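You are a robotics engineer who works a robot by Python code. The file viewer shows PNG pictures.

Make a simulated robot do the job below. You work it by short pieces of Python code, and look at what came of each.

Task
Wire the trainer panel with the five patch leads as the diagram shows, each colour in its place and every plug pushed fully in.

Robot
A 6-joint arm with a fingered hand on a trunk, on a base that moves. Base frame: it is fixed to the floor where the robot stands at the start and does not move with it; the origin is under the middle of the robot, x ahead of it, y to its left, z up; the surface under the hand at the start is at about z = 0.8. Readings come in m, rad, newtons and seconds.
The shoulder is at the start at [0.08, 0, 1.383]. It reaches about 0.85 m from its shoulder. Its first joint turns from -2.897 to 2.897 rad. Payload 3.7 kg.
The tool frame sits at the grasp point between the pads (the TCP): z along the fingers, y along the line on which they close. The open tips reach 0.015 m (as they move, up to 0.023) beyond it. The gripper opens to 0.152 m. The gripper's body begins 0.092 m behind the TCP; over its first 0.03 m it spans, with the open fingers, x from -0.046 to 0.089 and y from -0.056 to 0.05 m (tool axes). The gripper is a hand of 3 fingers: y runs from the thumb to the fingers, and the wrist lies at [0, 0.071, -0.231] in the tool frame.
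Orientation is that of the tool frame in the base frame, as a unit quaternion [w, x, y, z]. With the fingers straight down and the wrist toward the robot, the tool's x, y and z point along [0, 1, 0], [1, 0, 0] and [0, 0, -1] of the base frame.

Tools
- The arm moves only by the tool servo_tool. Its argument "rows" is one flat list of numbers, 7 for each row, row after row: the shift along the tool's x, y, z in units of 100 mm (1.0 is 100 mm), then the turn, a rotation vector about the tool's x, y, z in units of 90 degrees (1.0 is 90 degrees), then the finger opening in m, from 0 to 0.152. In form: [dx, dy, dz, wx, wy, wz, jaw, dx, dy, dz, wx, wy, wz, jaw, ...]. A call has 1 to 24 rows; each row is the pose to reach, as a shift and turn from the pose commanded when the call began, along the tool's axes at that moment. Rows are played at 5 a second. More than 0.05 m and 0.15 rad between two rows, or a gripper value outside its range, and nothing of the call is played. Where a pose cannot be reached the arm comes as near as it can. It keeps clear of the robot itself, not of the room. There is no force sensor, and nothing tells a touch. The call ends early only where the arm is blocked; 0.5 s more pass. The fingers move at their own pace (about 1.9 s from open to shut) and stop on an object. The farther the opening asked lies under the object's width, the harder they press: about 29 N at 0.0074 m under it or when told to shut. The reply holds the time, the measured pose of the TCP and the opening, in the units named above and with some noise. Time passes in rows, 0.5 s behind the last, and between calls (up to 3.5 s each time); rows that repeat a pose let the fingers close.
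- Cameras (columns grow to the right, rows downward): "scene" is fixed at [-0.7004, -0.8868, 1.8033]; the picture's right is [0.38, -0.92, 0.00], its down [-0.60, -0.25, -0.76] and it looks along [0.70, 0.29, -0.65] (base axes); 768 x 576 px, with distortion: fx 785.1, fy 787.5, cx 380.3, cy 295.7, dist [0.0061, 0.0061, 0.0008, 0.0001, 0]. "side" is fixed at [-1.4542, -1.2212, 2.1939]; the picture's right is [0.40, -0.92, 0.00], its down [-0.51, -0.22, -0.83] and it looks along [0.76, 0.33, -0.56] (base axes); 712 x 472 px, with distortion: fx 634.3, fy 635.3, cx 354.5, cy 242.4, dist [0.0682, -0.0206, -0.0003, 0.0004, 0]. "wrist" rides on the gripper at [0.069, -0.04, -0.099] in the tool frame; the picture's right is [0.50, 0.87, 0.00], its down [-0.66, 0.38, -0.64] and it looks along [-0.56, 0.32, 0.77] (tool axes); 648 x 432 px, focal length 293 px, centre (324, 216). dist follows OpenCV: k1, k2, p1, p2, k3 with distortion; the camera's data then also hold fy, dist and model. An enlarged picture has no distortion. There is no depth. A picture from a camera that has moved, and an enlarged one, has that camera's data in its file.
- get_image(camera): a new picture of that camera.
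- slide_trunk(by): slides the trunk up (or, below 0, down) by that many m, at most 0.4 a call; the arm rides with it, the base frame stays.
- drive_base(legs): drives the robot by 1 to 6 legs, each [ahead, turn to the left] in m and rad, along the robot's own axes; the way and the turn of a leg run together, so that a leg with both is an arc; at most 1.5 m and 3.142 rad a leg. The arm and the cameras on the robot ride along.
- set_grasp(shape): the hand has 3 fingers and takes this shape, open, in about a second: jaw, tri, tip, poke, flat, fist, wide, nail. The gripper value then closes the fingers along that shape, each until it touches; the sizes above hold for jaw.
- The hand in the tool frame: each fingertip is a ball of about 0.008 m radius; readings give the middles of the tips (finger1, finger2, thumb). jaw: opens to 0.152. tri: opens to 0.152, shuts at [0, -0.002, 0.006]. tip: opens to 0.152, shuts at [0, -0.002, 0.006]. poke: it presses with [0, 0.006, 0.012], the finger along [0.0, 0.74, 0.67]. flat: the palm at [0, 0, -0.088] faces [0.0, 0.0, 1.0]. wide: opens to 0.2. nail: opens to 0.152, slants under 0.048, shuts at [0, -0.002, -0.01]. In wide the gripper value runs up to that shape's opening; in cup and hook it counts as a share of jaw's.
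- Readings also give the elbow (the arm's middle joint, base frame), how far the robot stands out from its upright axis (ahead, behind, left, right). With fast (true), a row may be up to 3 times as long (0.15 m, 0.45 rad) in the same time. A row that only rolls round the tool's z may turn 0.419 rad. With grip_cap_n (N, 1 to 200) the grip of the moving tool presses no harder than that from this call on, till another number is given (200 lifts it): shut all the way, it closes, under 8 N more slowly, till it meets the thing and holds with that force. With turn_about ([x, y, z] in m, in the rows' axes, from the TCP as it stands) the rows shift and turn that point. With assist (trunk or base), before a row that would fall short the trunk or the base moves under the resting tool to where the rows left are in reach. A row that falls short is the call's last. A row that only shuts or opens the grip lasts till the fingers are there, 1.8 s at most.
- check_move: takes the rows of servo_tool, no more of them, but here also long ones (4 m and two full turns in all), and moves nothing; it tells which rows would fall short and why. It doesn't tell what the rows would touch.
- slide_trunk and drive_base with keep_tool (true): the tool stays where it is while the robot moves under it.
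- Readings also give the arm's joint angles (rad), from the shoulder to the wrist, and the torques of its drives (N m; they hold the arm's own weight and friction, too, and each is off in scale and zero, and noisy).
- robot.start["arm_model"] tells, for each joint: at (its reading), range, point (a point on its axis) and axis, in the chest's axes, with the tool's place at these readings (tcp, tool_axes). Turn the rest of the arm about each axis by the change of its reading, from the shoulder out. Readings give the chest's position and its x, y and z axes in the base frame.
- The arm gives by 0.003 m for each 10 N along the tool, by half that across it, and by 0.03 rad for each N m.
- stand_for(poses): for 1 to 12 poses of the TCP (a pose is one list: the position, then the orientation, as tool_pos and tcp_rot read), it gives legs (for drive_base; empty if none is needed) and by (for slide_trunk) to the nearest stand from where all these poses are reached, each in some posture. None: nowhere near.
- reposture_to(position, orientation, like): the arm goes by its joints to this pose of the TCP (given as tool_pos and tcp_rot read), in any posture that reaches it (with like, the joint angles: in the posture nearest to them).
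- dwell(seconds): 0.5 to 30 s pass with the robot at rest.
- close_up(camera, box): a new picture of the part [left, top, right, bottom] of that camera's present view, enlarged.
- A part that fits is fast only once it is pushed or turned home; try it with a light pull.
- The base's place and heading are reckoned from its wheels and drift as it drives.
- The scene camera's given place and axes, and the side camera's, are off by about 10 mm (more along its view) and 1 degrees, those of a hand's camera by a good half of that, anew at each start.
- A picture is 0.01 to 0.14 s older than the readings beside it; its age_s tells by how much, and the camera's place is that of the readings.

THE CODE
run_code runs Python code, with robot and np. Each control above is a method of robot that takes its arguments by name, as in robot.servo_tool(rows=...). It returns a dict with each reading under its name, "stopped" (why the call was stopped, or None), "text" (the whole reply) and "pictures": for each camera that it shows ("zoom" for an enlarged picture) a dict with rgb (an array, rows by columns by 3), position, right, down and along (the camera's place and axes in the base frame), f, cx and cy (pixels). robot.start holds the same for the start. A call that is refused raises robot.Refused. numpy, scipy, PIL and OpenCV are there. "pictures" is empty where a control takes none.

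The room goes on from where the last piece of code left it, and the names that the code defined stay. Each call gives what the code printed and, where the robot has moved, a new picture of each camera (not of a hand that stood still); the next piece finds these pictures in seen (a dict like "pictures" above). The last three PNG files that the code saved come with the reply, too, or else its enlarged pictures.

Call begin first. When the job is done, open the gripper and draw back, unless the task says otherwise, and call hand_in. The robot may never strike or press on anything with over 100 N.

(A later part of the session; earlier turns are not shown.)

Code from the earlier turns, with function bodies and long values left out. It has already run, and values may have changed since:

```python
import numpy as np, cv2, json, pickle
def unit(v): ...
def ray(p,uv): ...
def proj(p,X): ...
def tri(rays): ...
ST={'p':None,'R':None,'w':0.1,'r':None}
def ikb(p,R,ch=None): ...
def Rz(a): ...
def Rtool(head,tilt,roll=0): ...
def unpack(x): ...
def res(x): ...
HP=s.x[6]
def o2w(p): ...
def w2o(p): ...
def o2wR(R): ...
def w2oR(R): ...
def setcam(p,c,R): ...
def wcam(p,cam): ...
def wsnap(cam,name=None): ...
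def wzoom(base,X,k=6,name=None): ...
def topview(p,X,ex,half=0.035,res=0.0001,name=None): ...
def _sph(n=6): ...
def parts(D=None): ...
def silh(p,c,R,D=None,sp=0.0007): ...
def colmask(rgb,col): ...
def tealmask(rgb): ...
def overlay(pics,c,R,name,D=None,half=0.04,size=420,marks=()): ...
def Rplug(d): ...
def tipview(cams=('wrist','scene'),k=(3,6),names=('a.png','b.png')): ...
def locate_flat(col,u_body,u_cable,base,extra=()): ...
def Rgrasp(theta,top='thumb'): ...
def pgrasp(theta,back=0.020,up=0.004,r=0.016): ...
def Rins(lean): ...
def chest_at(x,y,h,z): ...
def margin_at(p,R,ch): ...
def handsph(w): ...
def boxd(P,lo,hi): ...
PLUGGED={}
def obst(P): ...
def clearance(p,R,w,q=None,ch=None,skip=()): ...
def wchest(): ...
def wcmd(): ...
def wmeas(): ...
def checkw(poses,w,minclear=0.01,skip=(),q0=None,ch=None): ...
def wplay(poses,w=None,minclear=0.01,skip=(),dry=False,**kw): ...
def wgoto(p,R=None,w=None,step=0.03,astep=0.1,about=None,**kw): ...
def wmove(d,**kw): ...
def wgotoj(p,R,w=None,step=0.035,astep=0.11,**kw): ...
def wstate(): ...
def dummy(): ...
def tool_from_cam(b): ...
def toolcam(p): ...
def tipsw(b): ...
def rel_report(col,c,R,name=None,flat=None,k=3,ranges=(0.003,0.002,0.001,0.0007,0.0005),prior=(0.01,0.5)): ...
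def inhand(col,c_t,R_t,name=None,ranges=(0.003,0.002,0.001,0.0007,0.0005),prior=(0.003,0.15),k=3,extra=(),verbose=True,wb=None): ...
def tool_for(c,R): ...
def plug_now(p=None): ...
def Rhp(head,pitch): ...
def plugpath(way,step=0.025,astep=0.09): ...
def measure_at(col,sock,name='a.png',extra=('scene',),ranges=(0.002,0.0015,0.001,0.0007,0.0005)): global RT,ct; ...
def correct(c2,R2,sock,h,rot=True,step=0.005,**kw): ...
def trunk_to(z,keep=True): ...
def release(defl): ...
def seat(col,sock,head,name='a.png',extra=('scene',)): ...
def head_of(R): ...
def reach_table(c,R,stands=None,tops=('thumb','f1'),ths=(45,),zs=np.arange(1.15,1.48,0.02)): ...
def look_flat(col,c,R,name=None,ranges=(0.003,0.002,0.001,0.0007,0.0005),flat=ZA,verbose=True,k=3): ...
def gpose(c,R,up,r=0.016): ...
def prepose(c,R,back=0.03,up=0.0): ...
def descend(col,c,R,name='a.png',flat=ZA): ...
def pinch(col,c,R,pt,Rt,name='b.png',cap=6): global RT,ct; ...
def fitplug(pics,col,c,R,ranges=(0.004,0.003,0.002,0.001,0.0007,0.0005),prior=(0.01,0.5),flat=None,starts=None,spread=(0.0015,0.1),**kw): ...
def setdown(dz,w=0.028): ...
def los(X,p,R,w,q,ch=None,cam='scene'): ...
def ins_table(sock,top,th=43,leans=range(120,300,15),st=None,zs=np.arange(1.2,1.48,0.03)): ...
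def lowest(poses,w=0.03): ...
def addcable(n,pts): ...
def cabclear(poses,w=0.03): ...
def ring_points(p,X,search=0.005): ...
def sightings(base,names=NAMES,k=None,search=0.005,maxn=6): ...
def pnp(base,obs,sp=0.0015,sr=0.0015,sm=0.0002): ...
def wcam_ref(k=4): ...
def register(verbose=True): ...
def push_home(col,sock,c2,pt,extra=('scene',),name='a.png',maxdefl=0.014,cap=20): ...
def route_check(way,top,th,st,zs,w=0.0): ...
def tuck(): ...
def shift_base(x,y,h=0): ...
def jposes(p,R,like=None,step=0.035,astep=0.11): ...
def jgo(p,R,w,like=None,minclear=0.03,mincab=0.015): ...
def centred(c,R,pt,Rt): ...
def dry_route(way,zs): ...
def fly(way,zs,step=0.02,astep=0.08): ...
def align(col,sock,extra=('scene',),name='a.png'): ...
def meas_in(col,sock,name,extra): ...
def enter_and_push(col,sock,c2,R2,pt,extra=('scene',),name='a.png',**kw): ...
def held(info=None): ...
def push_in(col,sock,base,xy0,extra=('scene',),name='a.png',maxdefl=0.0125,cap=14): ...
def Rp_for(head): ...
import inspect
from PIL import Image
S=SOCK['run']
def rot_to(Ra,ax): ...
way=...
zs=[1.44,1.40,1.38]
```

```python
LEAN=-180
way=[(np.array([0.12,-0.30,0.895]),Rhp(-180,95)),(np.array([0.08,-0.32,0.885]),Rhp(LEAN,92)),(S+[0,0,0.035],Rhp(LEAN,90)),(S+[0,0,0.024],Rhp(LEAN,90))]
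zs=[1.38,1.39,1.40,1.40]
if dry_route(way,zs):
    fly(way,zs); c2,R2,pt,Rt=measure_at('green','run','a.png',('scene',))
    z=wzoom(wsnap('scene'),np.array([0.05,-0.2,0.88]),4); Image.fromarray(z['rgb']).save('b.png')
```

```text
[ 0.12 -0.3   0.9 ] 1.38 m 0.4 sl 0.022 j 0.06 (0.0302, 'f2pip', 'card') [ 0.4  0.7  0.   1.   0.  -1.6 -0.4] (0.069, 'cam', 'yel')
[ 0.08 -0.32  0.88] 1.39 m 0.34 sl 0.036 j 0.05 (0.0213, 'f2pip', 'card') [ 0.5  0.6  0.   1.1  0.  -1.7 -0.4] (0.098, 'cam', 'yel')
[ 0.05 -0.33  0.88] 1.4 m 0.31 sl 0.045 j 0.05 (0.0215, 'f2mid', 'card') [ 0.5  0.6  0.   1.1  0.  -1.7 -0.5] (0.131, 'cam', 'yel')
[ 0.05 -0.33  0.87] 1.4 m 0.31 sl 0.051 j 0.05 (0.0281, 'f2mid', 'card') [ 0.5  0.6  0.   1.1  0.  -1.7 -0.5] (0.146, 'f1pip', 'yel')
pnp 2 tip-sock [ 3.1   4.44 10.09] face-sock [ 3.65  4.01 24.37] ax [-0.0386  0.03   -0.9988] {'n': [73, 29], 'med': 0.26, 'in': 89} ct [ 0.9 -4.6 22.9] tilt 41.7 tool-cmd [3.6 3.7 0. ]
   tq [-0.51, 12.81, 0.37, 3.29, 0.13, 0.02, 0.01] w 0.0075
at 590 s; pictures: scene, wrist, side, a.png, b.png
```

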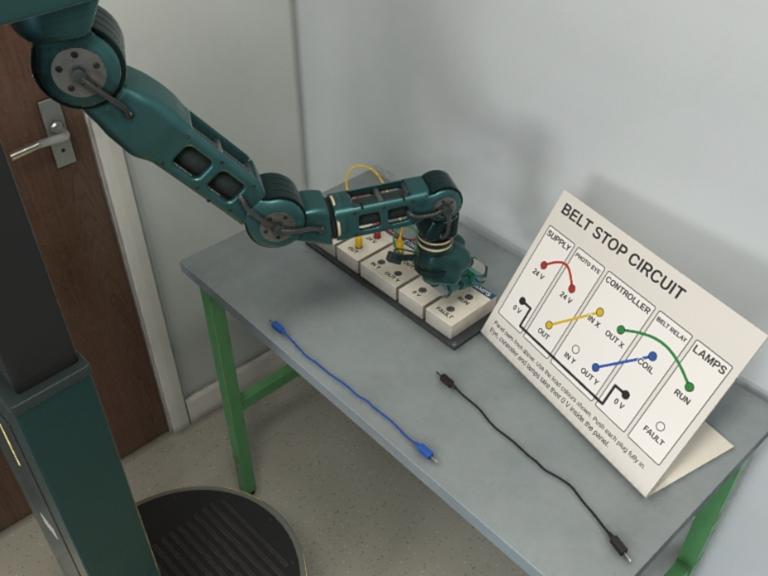

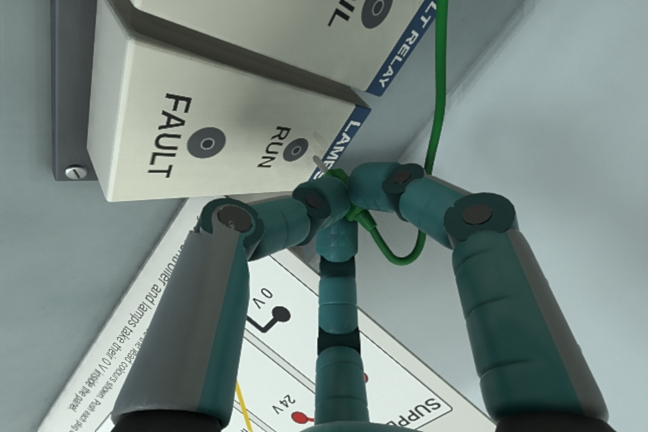

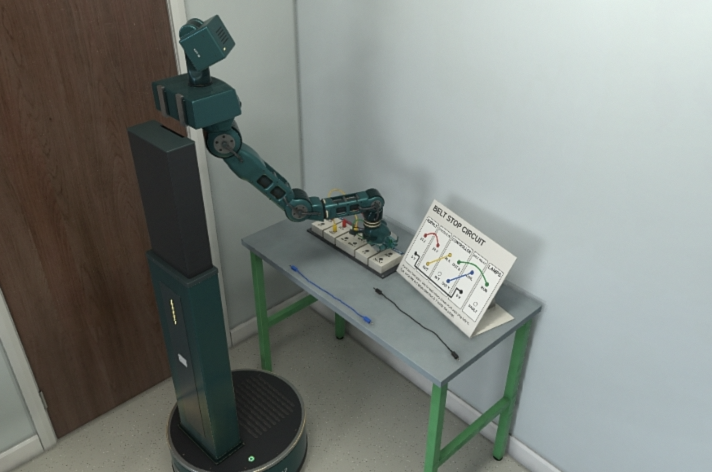

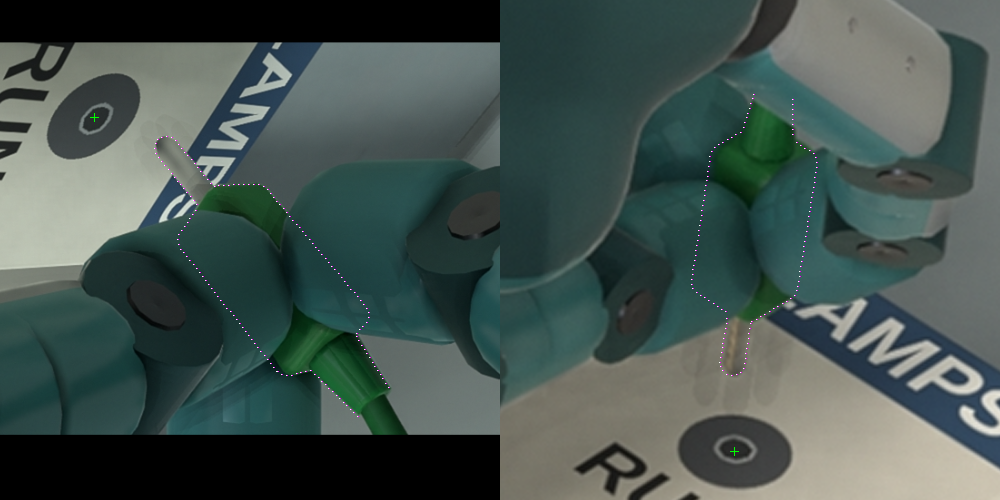

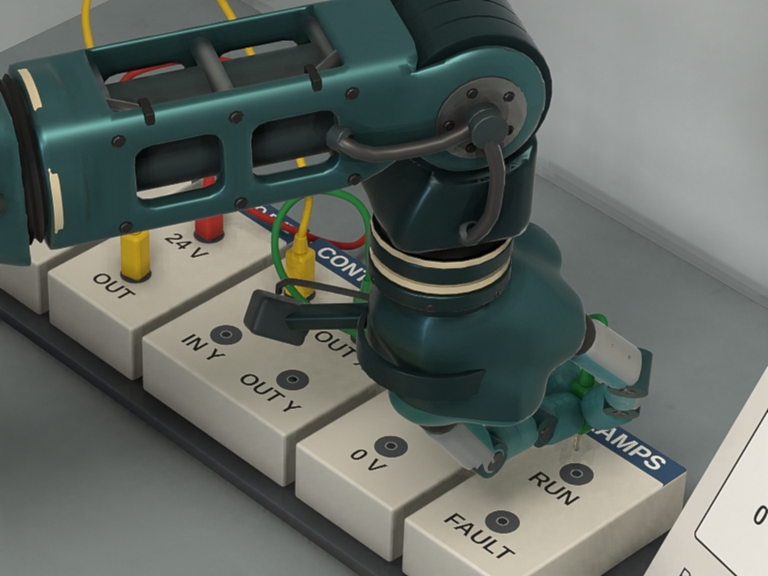

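```python
c2,R2,pt,Rt=align('green','run')
```

```text
pnp 2 tip-sock [ 3.11  4.44 10.1 ] face-sock [ 3.63  4.02 24.38] ax [-0.0364  0.0291 -0.9989] {'n': [73, 30], 'med': 0.28, 'in': 88} ct [ 0.9 -4.6 22.9] tilt 41.6 tool-cmd [3.6 3.7 0. ]
   tq [-0.51, 12.81, 0.37, 3.29, 0.13, 0.02, 0.01] w 0.0075
pnp 2 tip-sock [0.17 0.17 3.23] face-sock [ 0.06  0.26 17.53] ax [ 0.0078 -0.0064 -0.9999] {'n': [65, 28], 'med': 0.28, 'in': 77} ct [ 1.  -4.6 22.8] tilt 40.7 tool-cmd [3.8 3.9 0.3]
   tq [-0.46, 12.53, 0.32, 3.26, 0.17, 0.2, 0.0] w 0.0075
at 591 s; pictures: scene, wrist, side, a.png
```

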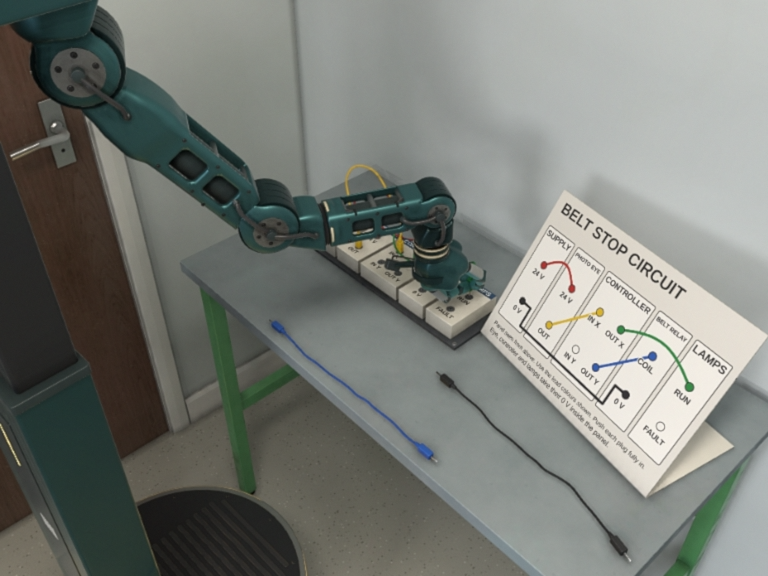

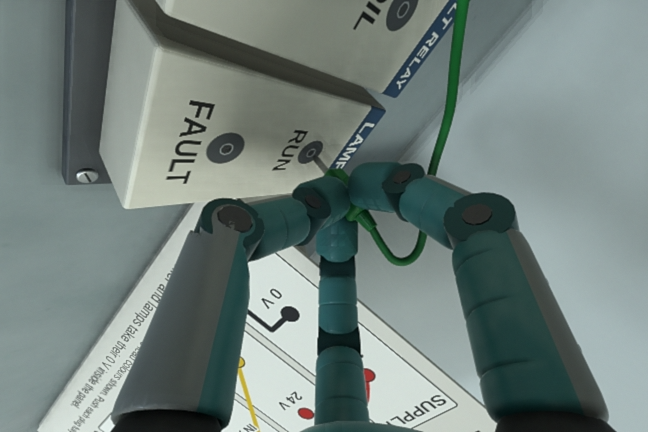

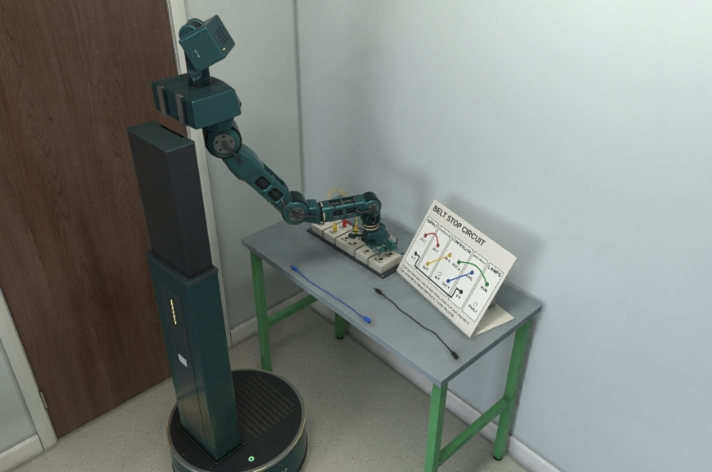

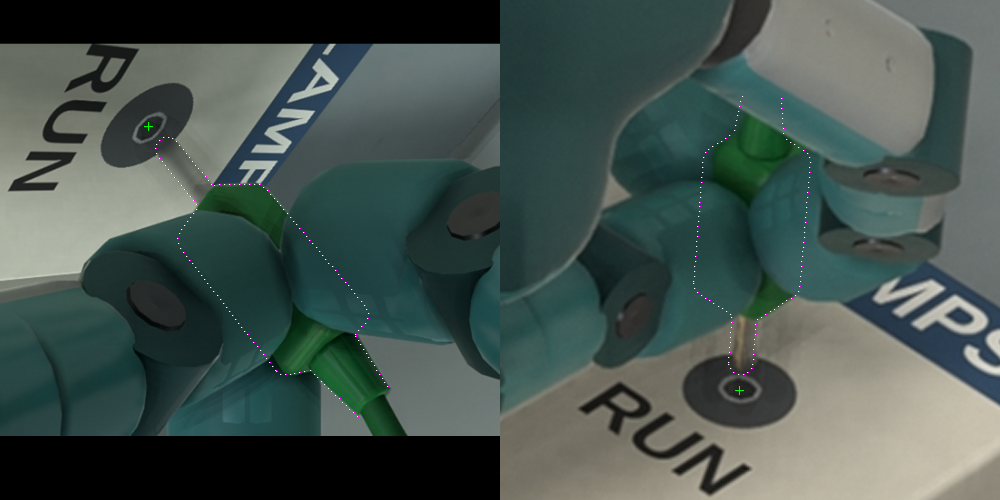

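```python
ok,c2,R2,pt,defl=enter_and_push('green','run',c2,R2,pt,cap=17)
print(ok,defl)
```

```text
pnp 3 tip-sock [ 0.4  -0.02 -2.22] face-sock [ 0.55 -0.04 12.08] ax [-0.0104  0.0017 -0.9999] {'n': [59, 14], 'med': 0.17, 'in': 65} ct [ 0.8 -4.7 23.2] tilt 41.6 tool-cmd [4.3 3.9 0.9]
   tq [0.27, 12.3, 0.18, 3.61, 0.09, 0.1, 0.0] w 0.0075
pnp 3 tip-sock [ 0.01  0.01 -3.94] face-sock [ 0.07 -0.08 10.36] ax [-0.0043  0.0065 -1.    ] {'n': [52, 9], 'med': 0.2, 'in': 52} ct [ 1.  -4.4 22.7] tilt 41.3 tool-cmd [3.9 3.7 1.7]
   tq [-0.16, 10.31, 0.33, 2.59, -0.01, -0.05, -0.08] w 0.0078
pnp 3 tip-sock [-0.01 -0.   -7.02] face-sock [ 0.06 -0.    7.28] ax [-0.005  -0.0001 -1.    ] {'n': [46, 7], 'med': 0.16, 'in': 49} ct [ 0.7 -4.4 22.9] tilt 41.4 tool-cmd [3.5 3.9 1.7]
   tq [-0.1, 10.92, 0.19, 2.6, -0.03, -0.04, -0.01] w 0.0079
pnp 3 tip-sock [-0.03 -0.01 -7.79] face-sock [ 0.07 -0.01  6.51] ax [-0.007  -0.0006 -1.    ] {'n': [45, 6], 'med': 0.15, 'in': 47} ct [ 1.  -4.6 22.1] tilt 41.9 tool-cmd [3.7 3.7 3.4]
   tq [-0.44, 10.39, 0.19, 1.46, -0.11, -0.1, 0.0] w 0.0079
pnp 3 tip-sock [ 0.01  0.02 -9.01] face-sock [-0.02 -0.06  5.29] ax [ 0.0017  0.0053 -1.    ] {'n': [41, 3], 'med': 0.13, 'in': 44} ct [ 1.1 -3.4 21.9] tilt 41.3 tool-cmd [2.9 3.6 4.2]
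   tq [-0.92, 9.54, 0.09, 1.9, -0.17, 0.05, 0.06] w 0.0068
pnp 3 tip-sock [ 0.01  0.02 -9.74] face-sock [-0.02 -0.05  4.56] ax [ 0.0018  0.0047 -1.    ] {'n': [42, 2], 'med': 0.14, 'in': 43} ct [ 1.  -3.1 21.6] tilt 41.5 tool-cmd [2.4 3.4 6. ]
   tq [-0.95, 8.99, 0.28, 1.16, -0.13, -0.05, 0.06] w 0.0071
pnp 3 tip-sock [  0.02   0.03 -13.96] face-sock [-0.01 -0.02  0.34] ax [ 0.0025  0.0036 -1.    ] {'n': [42, 3], 'med': 0.18, 'in': 44} ct [ 0.9 -3.1 21.9] tilt 41.3 tool-cmd [1.6 3.5 5.1]
   tq [-1.32, 9.43, -0.07, 1.68, 0.03, 0.1, 0.05] w 0.007
pnp 3 tip-sock [  0.04   0.05 -14.01] face-sock [-0.02 -0.02  0.29] ax [ 0.0039  0.0053 -1.    ] {'n': [42, 3], 'med': 0.23, 'in': 44} ct [ 1.  -2.7 21.5] tilt 41.4 tool-cmd [1.  3.4 7.4]
   tq [-0.38, 7.88, 0.58, -0.11, -0.27, 0.21, 0.12] w 0.0074
pnp 3 tip-sock [  0.01   0.03 -13.96] face-sock [-0.01 -0.01  0.34] ax [ 0.0018  0.0029 -1.    ] {'n': [43, 0], 'med': 0.24, 'in': 40} ct [ 1.  -1.4 20.6] tilt 41.4 tool-cmd [0.1 3.4 7.9]
   tq [-0.77, 8.73, 0.25, 0.43, 0.03, 0.64, 0.13] w 0.0081
home 0.0076540007764720475
True 0.0076540007764720475
at 602 s; pictures: scene, wrist, side, a.png
```

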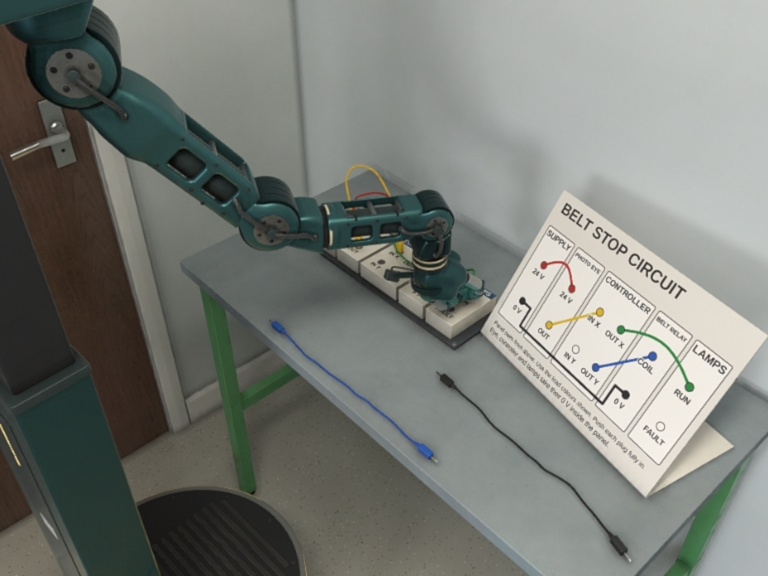

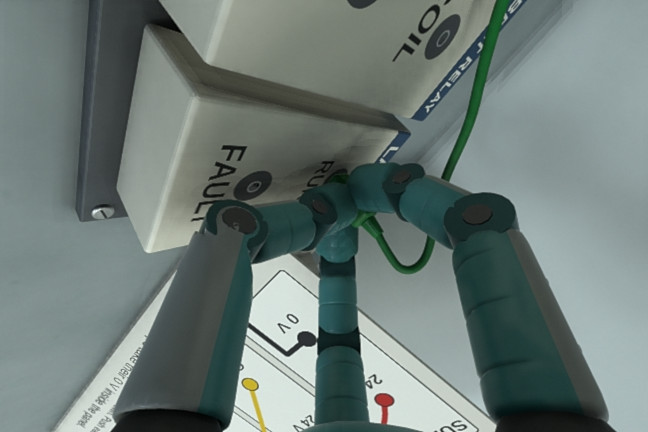

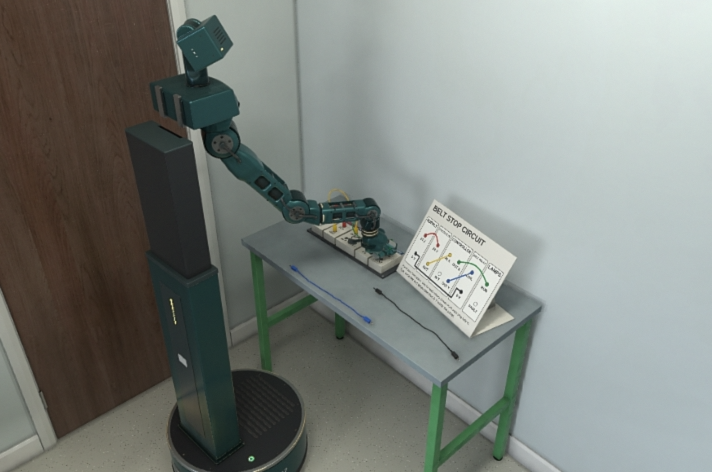

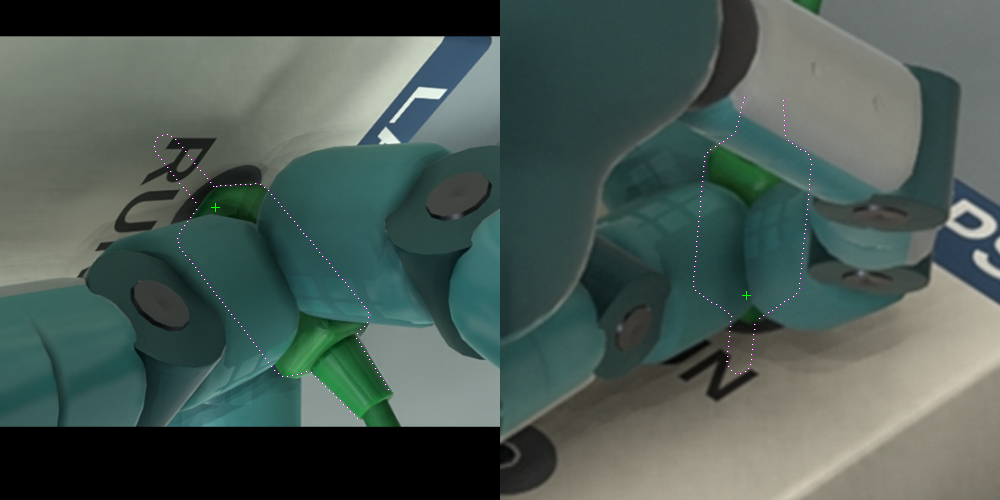

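```python
p0,R0=wcmd(); zt=R0[:,2]; hb=-unit([zt[0],zt[1],0]); up=np.array([0,0,1.])
seq=[(0.010,0.003,0),(0.018,0.007,0),(0.024,0.011,0.0),(0.028,0.015,0.003),(0.03,0.02,0.012),(0.03,0.027,0.024),(0.03,0.036,0.038),(0.03,0.046,0.05)]
cl=[checkw([(p0+np.array([0.001,0.0035,0.007])+up*a+hb*b,R0)],w,skip=('panel','plug','table'),minclear=0.0)['clear'] for w,a,b in seq]
print(cl)
if min(k[0] for k in cl)>0.006:
    release(defl+0.001); PLUGGED['run']='green'; seat('green','run',LEAN,'b.png')
```

```text
[(0.0174, 'f2dip', 'card'), (0.0157, 'f2dip', 'card'), (0.0155, 'f2dip', 'card'), (0.0179, 'f2dip', 'card'), (0.0247, 'f2tip', 'card'), (0.0343, 'f2tip', 'card'), (0.048, 'f2tip', 'card'), (0.0615, 'f2tip', 'card')]
seat run [0.09 0.13 0.46] [-0.0209  0.002  -0.9998] {'n': [108, 65], 'med': 0.26, 'in': 141} pnp 3
at 606 s; pictures: scene, wrist, side, b.png
```

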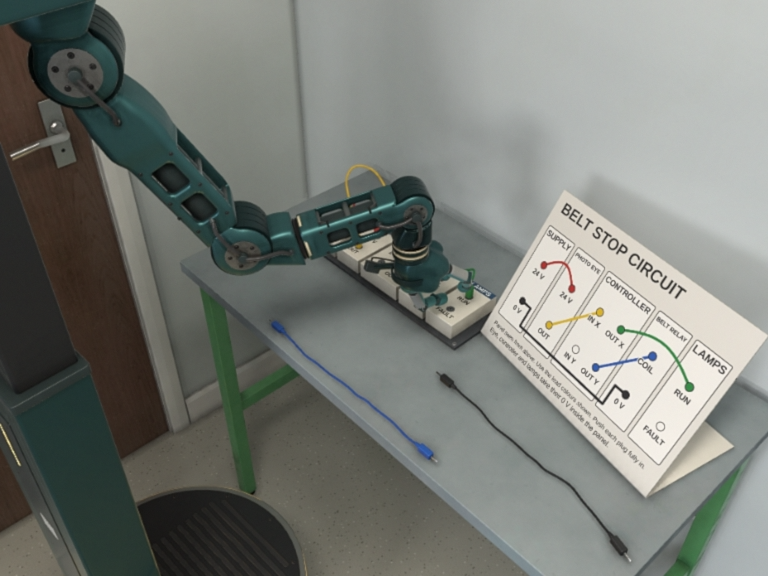

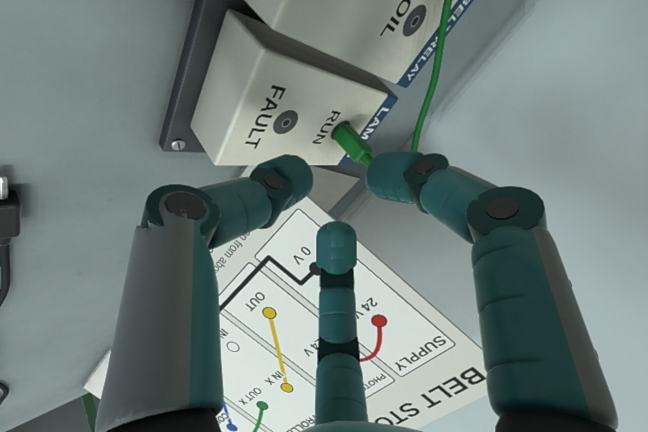

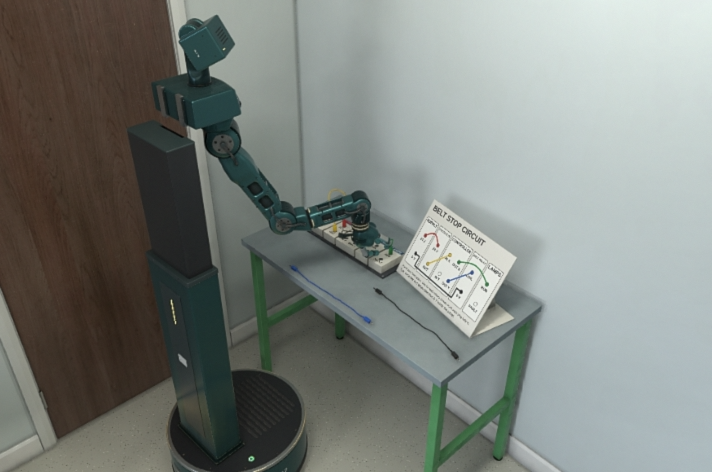

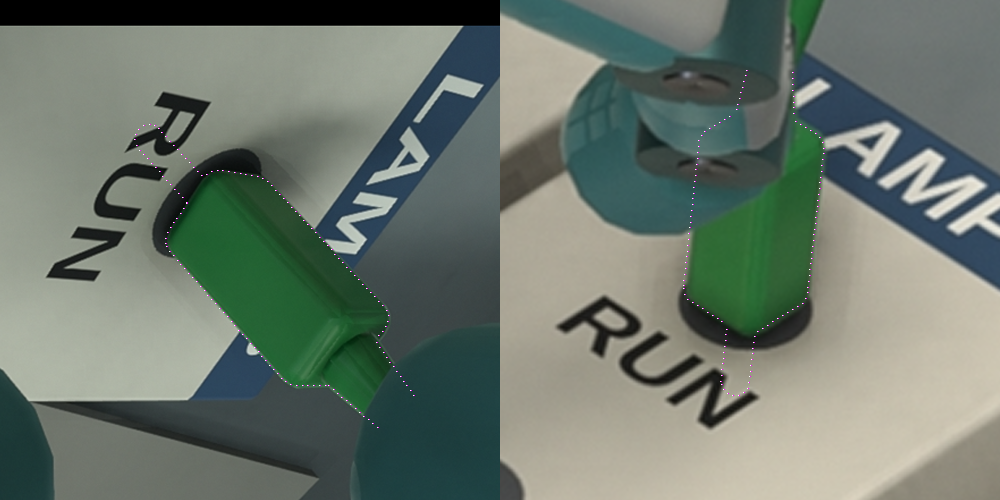

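```python
wmove([-0.05,0.0,0.035]); trunk_to(1.46); wgoto([-0.12,-0.16,0.99],Rtool(-10,55))
sb=wsnap('scene'); z=wzoom(sb,np.array([0.05,-0.23,0.87]),5); Image.fromarray(z['rgb']).save('a.png')
z2=wzoom(wsnap('side'),np.array([0.05,-0.23,0.87]),6); Image.fromarray(z2['rgb']).save('b.png')
```

```text
at 611 s; pictures: scene, wrist, side, a.png, b.png
```

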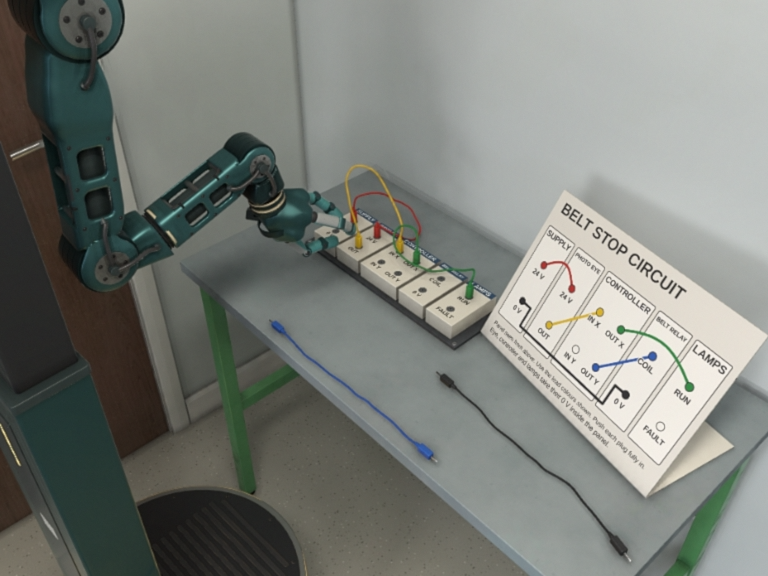

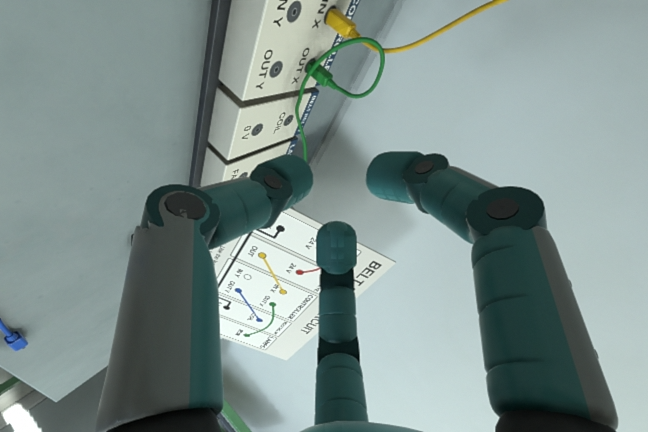

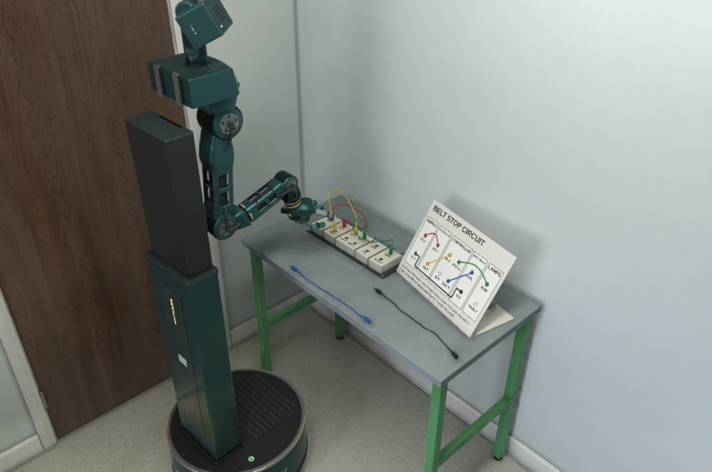

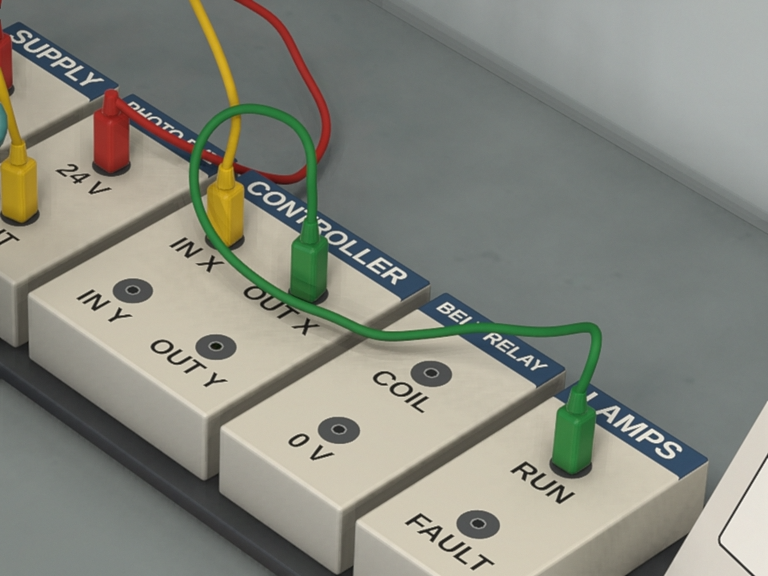

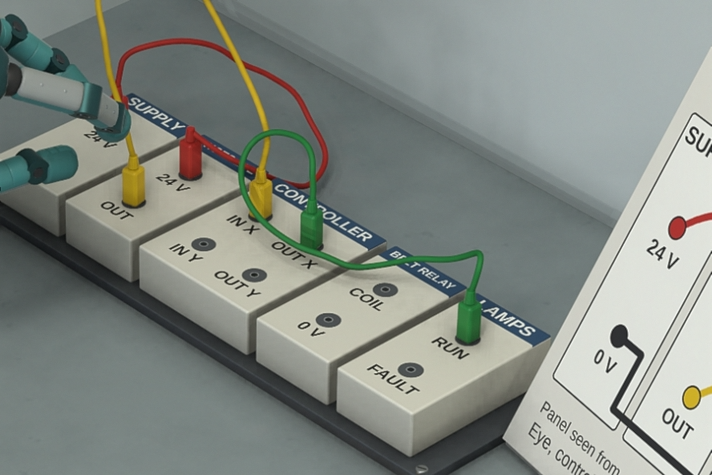

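```python
wb=wcam_ref(); print(wb.get('pnp'))
zw=wzoom(wb,np.array([0.045,-0.22,0.87]),2.5); Image.fromarray(zw['rgb']).save('a.png'); print(zw['rgb'].shape)
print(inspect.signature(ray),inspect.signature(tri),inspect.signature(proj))
```

```text
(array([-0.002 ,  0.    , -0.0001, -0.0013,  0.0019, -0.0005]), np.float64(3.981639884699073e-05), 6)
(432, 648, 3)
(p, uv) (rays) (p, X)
at 611 s; pictures: a.png
```

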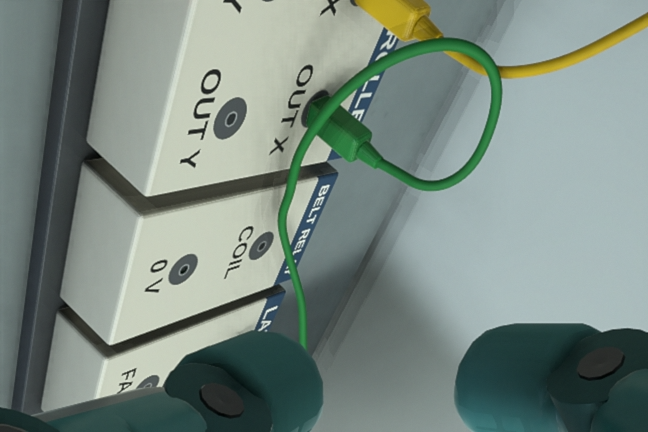

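```python
def poly(pts,n=12):
    pts=np.array(pts,float); return np.vstack([np.linspace(a,b,n,endpoint=False) for a,b in zip(pts[:-1],pts[1:])]+[pts[-1:]])
def curve3d(pa,A,pb,B):
    B=poly(B,30); RB=[ray(pb,u) for u in B]; out=[]; j0=0
    for u in A:
        o,d=ray(pa,u); ds=[]
        for (o2,d2) in RB:
            n=np.cross(d,d2); ds.append((o2-o)@n/np.linalg.norm(n))
        ds=np.array(ds); cand=[j for j in range(len(ds)-1) if ds[j]*ds[j+1]<=0]
        res=[]
        for j in cand:
            X=tri([(o,d),RB[j]]); X=X[0] if isinstance(X,tuple) else X
            res.append((j,np.round(X,3).tolist()))
        print(u,res)
A=[(311,215),(310,160),(290,122),(245,107),(205,135),(195,180),(215,240),(250,278),(300,305),(345,323),(385,337),(430,335),(480,329),(540,331),(590,327),(597,345),(582,388)]
B=[(382,163),(410,180),(440,186),(470,168),(492,120),(496,85),(480,55),(450,44),(410,50),(370,72),(330,107),(303,148),(290,190),(282,225),(290,262),(301,300),(304,345)]
curve3d(z,A,zw,B)
```

```text
(311, 215) [(1, [0.051, -0.188, 0.881]), (249, [0.077, -0.162, 0.854])]
(310, 160) [(54, [0.055, -0.183, 0.903]), (206, [0.089, -0.15, 0.868])]
(290, 122) [(97, [0.06, -0.167, 0.91]), (165, [0.08, -0.146, 0.89])]
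(245, 107) []
(205, 135) [(71, [0.018, -0.162, 0.921]), (190, [0.044, -0.136, 0.895])]
(195, 180) [(18, [0.008, -0.168, 0.908]), (235, [0.033, -0.142, 0.882])]
(215, 240) [(287, [0.023, -0.164, 0.87])]
(250, 278) [(321, [0.022, -0.185, 0.864]), (429, [-0.007, -0.215, 0.896])]
(300, 305) [(353, [0.028, -0.207, 0.86]), (402, [0.014, -0.221, 0.875])]
(345, 323) [(380, [0.034, -0.225, 0.858]), (392, [0.031, -0.229, 0.862])]
(385, 337) []
(430, 335) [(329, [0.085, -0.223, 0.824]), (418, [0.052, -0.253, 0.859])]
(480, 329) [(307, [0.118, -0.221, 0.808]), (448, [0.06, -0.271, 0.868])]
(540, 331) [(296, [0.15, -0.225, 0.792])]
(590, 327) [(286, [0.179, -0.228, 0.78])]
(597, 345) [(296, [0.174, -0.236, 0.777])]
(582, 388) [(353, [0.13, -0.267, 0.798]), (403, [0.108, -0.285, 0.821])]
at 611 s; pictures: none, as the robot has not moved
```

```python
print(ST['r']['shape'],ST['r']['fingertips'],ST['w'])
Pc=np.array([0.057,-0.264,0.8645])
c0,C0=wchest()
for tilt in (15,20,25):
    Rg=Rtool(22,tilt); p=Pc-Rg@np.array([0,-0.002,0.0])
    for zt in (1.38,1.41,1.44):
        ch=(np.r_[c0[:2],zt],C0)
        print(tilt,zt,[ [(np.round(a[1],2),np.round(a[2],3)) for a in ikb(p+[0,0,h],Rg,ch) if a[1]>-0.3] for h in (0,0.05)])
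    print('  low',[round(lowest([(p,Rg)],w)-HP,4) for w in (0.022,0.01,0.0)],checkw([(p,Rg)],0.022,skip=('panel',),ch=(np.r_[c0[:2],1.41],C0)))
```

```text
jaw [[0.0207, 0.0124, 0.0067], [-0.0199, 0.012, 0.0057], [-0.0001, -0.0232, 0.0062]] 0.03
15 1.38 [[], [(np.float64(0.21), np.float64(0.003))]]
15 1.41 [[], []]
15 1.44 [[], []]
  low [np.float64(0.0012), np.float64(0.0028), np.float64(0.0051)] {'ok': False, 'why': 'reach', 'p': array([ 0.0588, -0.2633,  0.865 ])}
20 1.38 [[], [(np.float64(0.13), np.float64(0.019))]]
20 1.41 [[], [(np.float64(0.29), np.float64(0.007))]]
20 1.44 [[], []]
  low [np.float64(-0.0002), np.float64(0.0018), np.float64(0.0049)] {'ok': False, 'why': 'reach', 'p': array([ 0.0587, -0.2633,  0.8652])}
25 1.38 [[(np.float64(0.35), np.float64(0.012))], [(np.float64(0.13), np.float64(0.033))]]
25 1.41 [[], [(np.float64(0.25), np.float64(0.021))]]
25 1.44 [[], [(np.float64(0.42), np.float64(0.007))]]
  low [np.float64(-0.0016), np.float64(0.0009), np.float64(0.0047)] {'ok': False, 'why': 'reach', 'p': array([ 0.0587, -0.2633,  0.8653])}
at 611 s; pictures: none, as the robot has not moved
```

```python
Pc=np.array([0.06,-0.271,0.868]); Rg=Rtool(20,18); p=Pc-Rg@np.array([0,-0.002,0.0])
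for zt in (1.31,1.33,1.35,1.37):
    ch=(np.r_[c0[:2],zt],C0)
    print(zt,[ [(round(float(a[1]),2),round(float(a[2]),3)) for a in ikb(p+[0,0,h],Rg,ch) if a[1]>-0.3] for h in (0,0.03,0.05)])
for h in (0,10):
  Rg_=Rtool(h,18)
  for zt in (1.33,1.35,1.37):
    ch=(np.r_[c0[:2],zt],C0)
    print(h,zt,[ [(round(float(a[1]),2),round(float(a[2]),3)) for a in ikb(p+[0,0,h_],Rg_,ch) if a[1]>-0.3] for h_ in (0,0.03,0.05)])
```

```text
1.31 [[(0.07, 0.017)], [(-0.04, 0.026)], [(-0.11, 0.032)]]
1.33 [[(0.17, 0.01)], [(0.03, 0.02)], [(-0.04, 0.026)]]
1.35 [[(0.3, 0.002)], [(0.12, 0.013)], [(0.03, 0.02)]]
1.37 [[], [(0.22, 0.006)], [(0.12, 0.013)]]
0 1.33 [[(0.1, 0.01)], [(-0.03, 0.021)], [(-0.11, 0.027)]]
0 1.35 [[(0.23, 0.003)], [(0.05, 0.014)], [(-0.03, 0.021)]]
0 1.37 [[], [(0.16, 0.007)], [(0.05, 0.014)]]
10 1.33 [[(0.13, 0.01)], [(-0.01, 0.021)], [(-0.08, 0.027)]]
10 1.35 [[(0.26, 0.003)], [(0.08, 0.014)], [(-0.01, 0.021)]]
10 1.37 [[], [(0.19, 0.006)], [(0.08, 0.014)]]
at 611 s; pictures: none, as the robot has not moved
```

```python
Rg=Rtool(18,30); p=Pc-Rg@np.array([0,-0.002,0.0])
for zt in (1.37,1.39,1.41):
    ch=(np.r_[c0[:2],zt],C0)
    print(zt,[ [(round(float(a[1]),2),round(float(a[2]),3)) for a in ikb(p+[0,0,h],Rg,ch) if a[1]>-0.3] for h in (0,0.03,0.05)])
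print([round(lowest([(p,Rg)],w)-HP,4) for w in (0.018,0.014,0.01,0.0)])
wgoto([-0.02,-0.27,0.95],Rtool(5,48),w=0.016); trunk_to(1.385)
wgoto(p+[0,0,0.035],Rg,w=0.016)
wb=wcam_ref(); print(wb.get('pnp'))
zw=wzoom(wb,Pc,2.5); Image.fromarray(zw['rgb']).save('a.png')
z=wzoom(wsnap('scene'),Pc+[0,0,0.01],6); Image.fromarray(z['rgb']).save('b.png')
```

```text
1.37 [[(0.29, 0.028)], [(0.17, 0.041)], [(0.1, 0.049)]]
1.39 [[(0.39, 0.019)], [(0.25, 0.033)], [(0.17, 0.041)]]
1.41 [[(0.51, 0.009)], [(0.34, 0.024)], [(0.25, 0.033)]]
[np.float64(0.0015), np.float64(0.0025), np.float64(0.0035), np.float64(0.008)]
(array([-0.0002,  0.001 ,  0.0014, -0.0005, -0.0008, -0.0009]), np.float64(6.717175789997349e-05), 3)
at 616 s; pictures: scene, wrist, side, a.png, b.png
```

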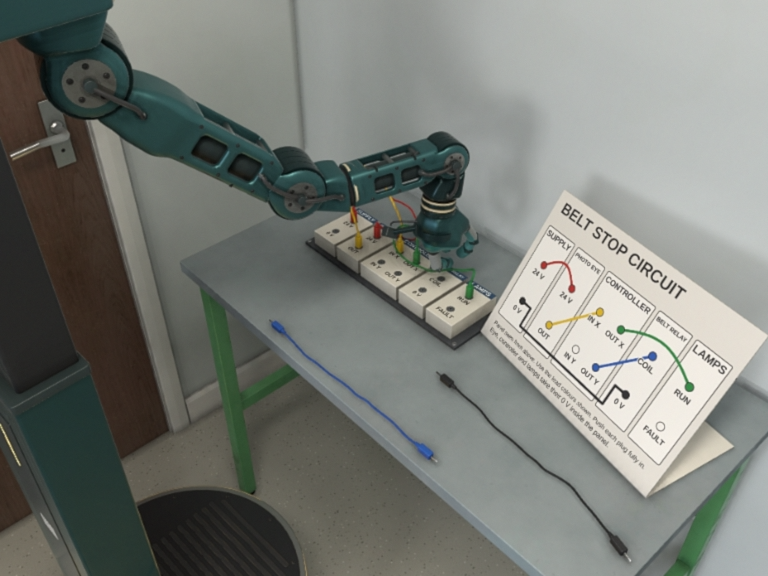

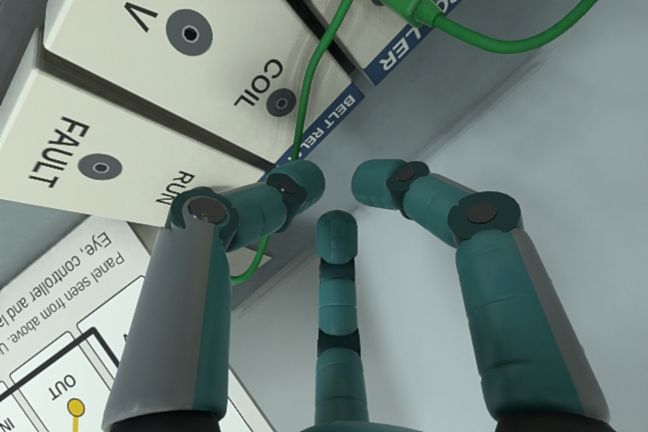

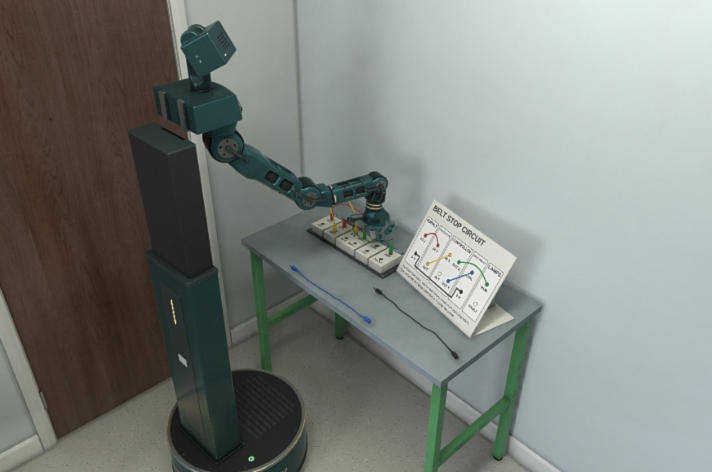

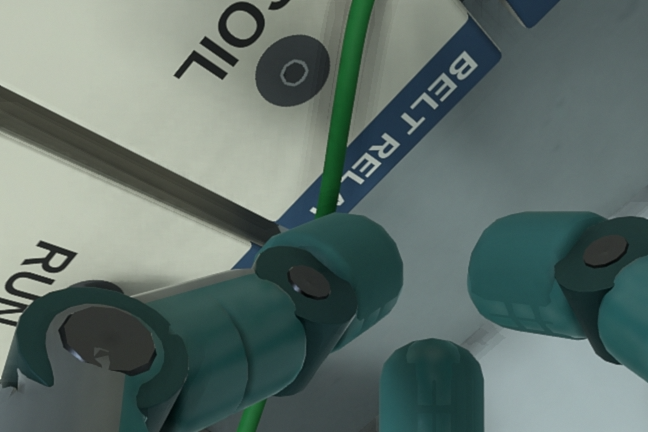

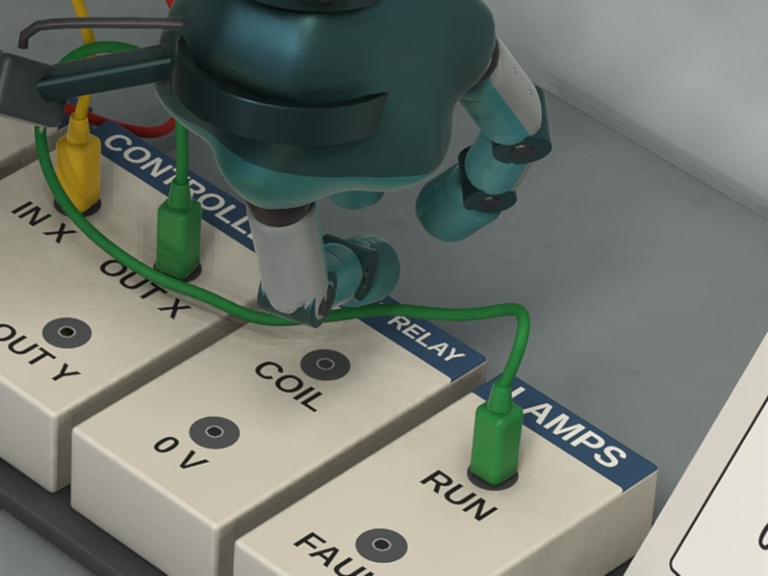

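```python
A=[(200,293),(250,313),(340,315),(380,311),(420,311),(460,313),(490,312),(515,311),(523,330),(513,360)]
B=[(346,0),(330,35),(312,65),(304,95),(300,130),(295,158),(280,200),(264,240),(259,258),(250,273),(238,280)]
curve3d(z,A,wb,B)
pt,Rt=tool_from_cam(wb); print(pt-wcmd()[0], np.round(tipsw(wb),4))
```

```text
(200, 293) [(19, [0.034, -0.215, 0.857])]
(250, 313) [(60, [0.039, -0.233, 0.856])]
(340, 315) [(121, [0.055, -0.258, 0.862])]
(380, 311) [(152, [0.059, -0.271, 0.869])]
(420, 311) [(173, [0.062, -0.285, 0.876])]
(460, 313) [(194, [0.064, -0.3, 0.882])]
(490, 312) [(215, [0.064, -0.311, 0.89])]
(515, 311) [(244, [0.066, -0.32, 0.894]), (278, [0.06, -0.325, 0.901])]
(523, 330) [(207, [0.075, -0.316, 0.879])]
(513, 360) [(171, [0.092, -0.3, 0.848])]
[ 0.003   0.0047 -0.0002] [[ 0.0699 -0.2498  0.9031]
 [ 0.0795 -0.276   0.9016]
 [ 0.0551 -0.2688  0.8913]]
at 616 s; pictures: none, as the robot has not moved
```

```python
off=pt-wcmd()[0]
Pc=np.array([0.0595,-0.272,0.8695]); Rg=Rtool(14,30); p=Pc-Rg@np.array([0,-0.0025,0.0005])
wgoto(p-off-Rg[:,2]*0.03,Rg,w=0.018)
wgoto(p-off-Rg[:,2]*0.008,Rg,w=0.018,step=0.008,minclear=-0.002)
wb=wcam_ref(); pt,Rt=tool_from_cam(wb); print(wb.get('pnp')[2],pt-(p-Rg[:,2]*0.008), np.round(tipsw(wb),4), lowest([(pt,Rt)],0.018)-HP)
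zw=wzoom(wb,Pc,2.5); Image.fromarray(zw['rgb']).save('a.png')
z=wzoom(wsnap('scene'),Pc+[0,0,0.01],6); Image.fromarray(z['rgb']).save('b.png')
```

```text
3 [-0.0017 -0.0005 -0.0006] [[ 0.0623 -0.2563  0.8768]
 [ 0.0712 -0.2854  0.8753]
 [ 0.0448 -0.2763  0.8635]] 0.010019436968745965
at 617 s; pictures: scene, wrist, side, a.png, b.png
```

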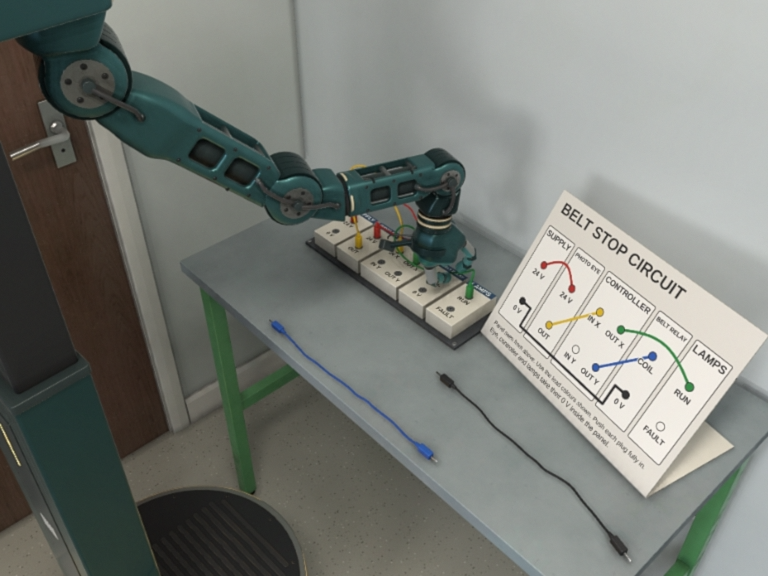

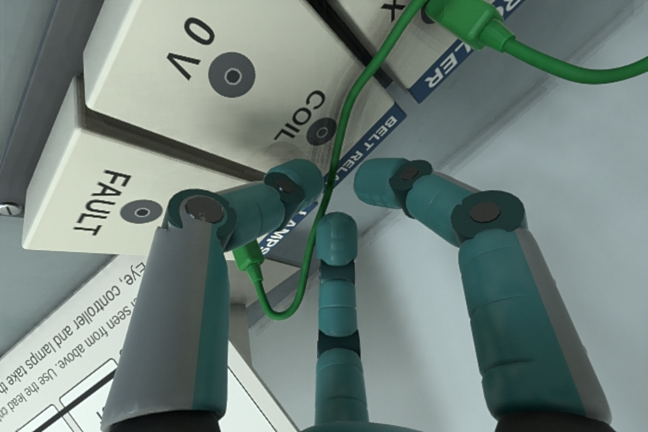

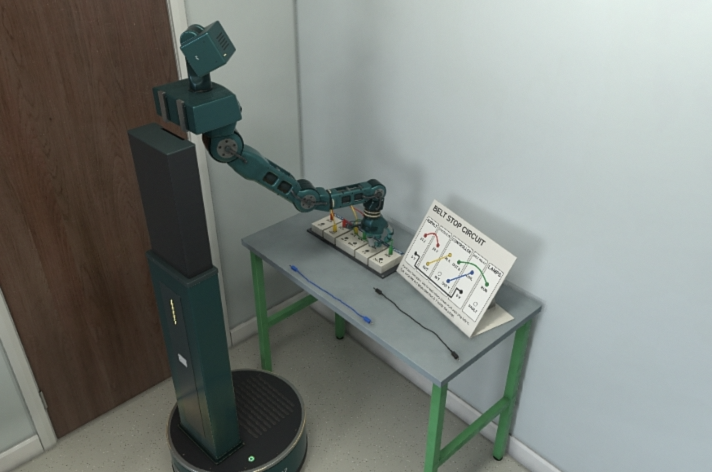

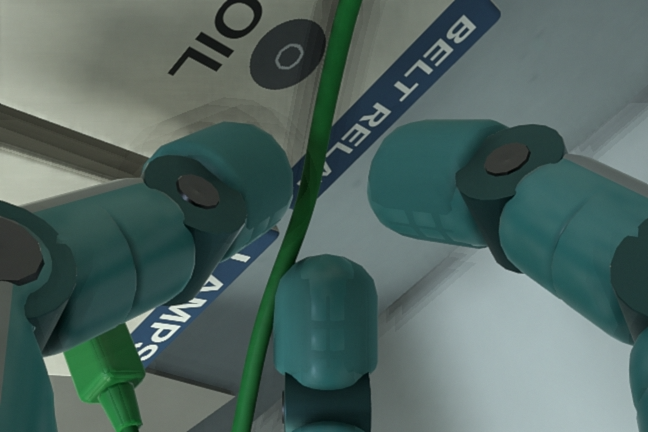

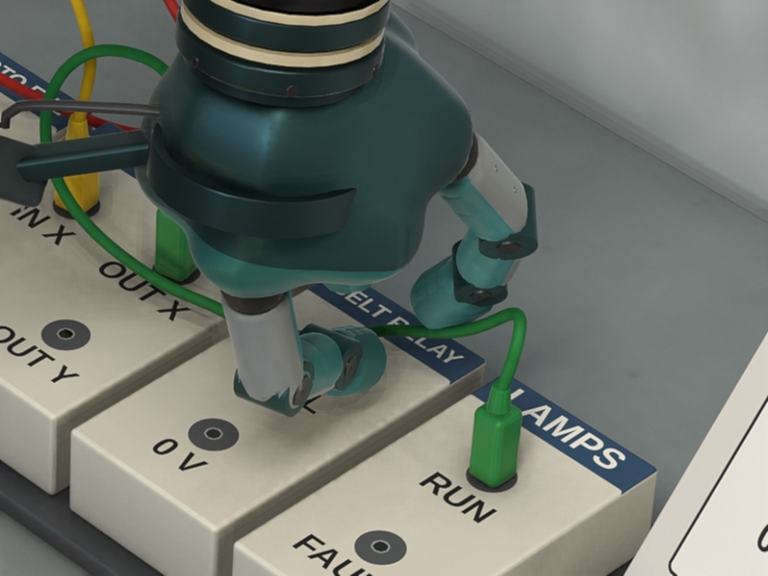

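```python
p0,R0=wcmd()
wgoto(p0+R0[:,1]*0.006,R0,w=0.026,minclear=-0.002)
wgoto(p0+R0[:,1]*0.007+R0[:,2]*0.006,R0,w=0.026,minclear=-0.002)
wb=wcam_ref(); pt,Rt=tool_from_cam(wb); print(wb.get('pnp')[2],pt, np.round(tipsw(wb),4), lowest([(pt,Rt)],0.026)-HP)
zw=wzoom(wb,Pc,2.5); Image.fromarray(zw['rgb']).save('a.png')
z=wzoom(wsnap('scene'),Pc+[0,0,0.01],6); Image.fromarray(z['rgb']).save('b.png')
```

```text
3 [ 0.0654 -0.2706  0.8758] [[ 0.0726 -0.25    0.8767]
 [ 0.0814 -0.285   0.8752]
 [ 0.0509 -0.2744  0.8602]] 0.006428514258283058
at 619 s; pictures: scene, wrist, side, a.png, b.png
```

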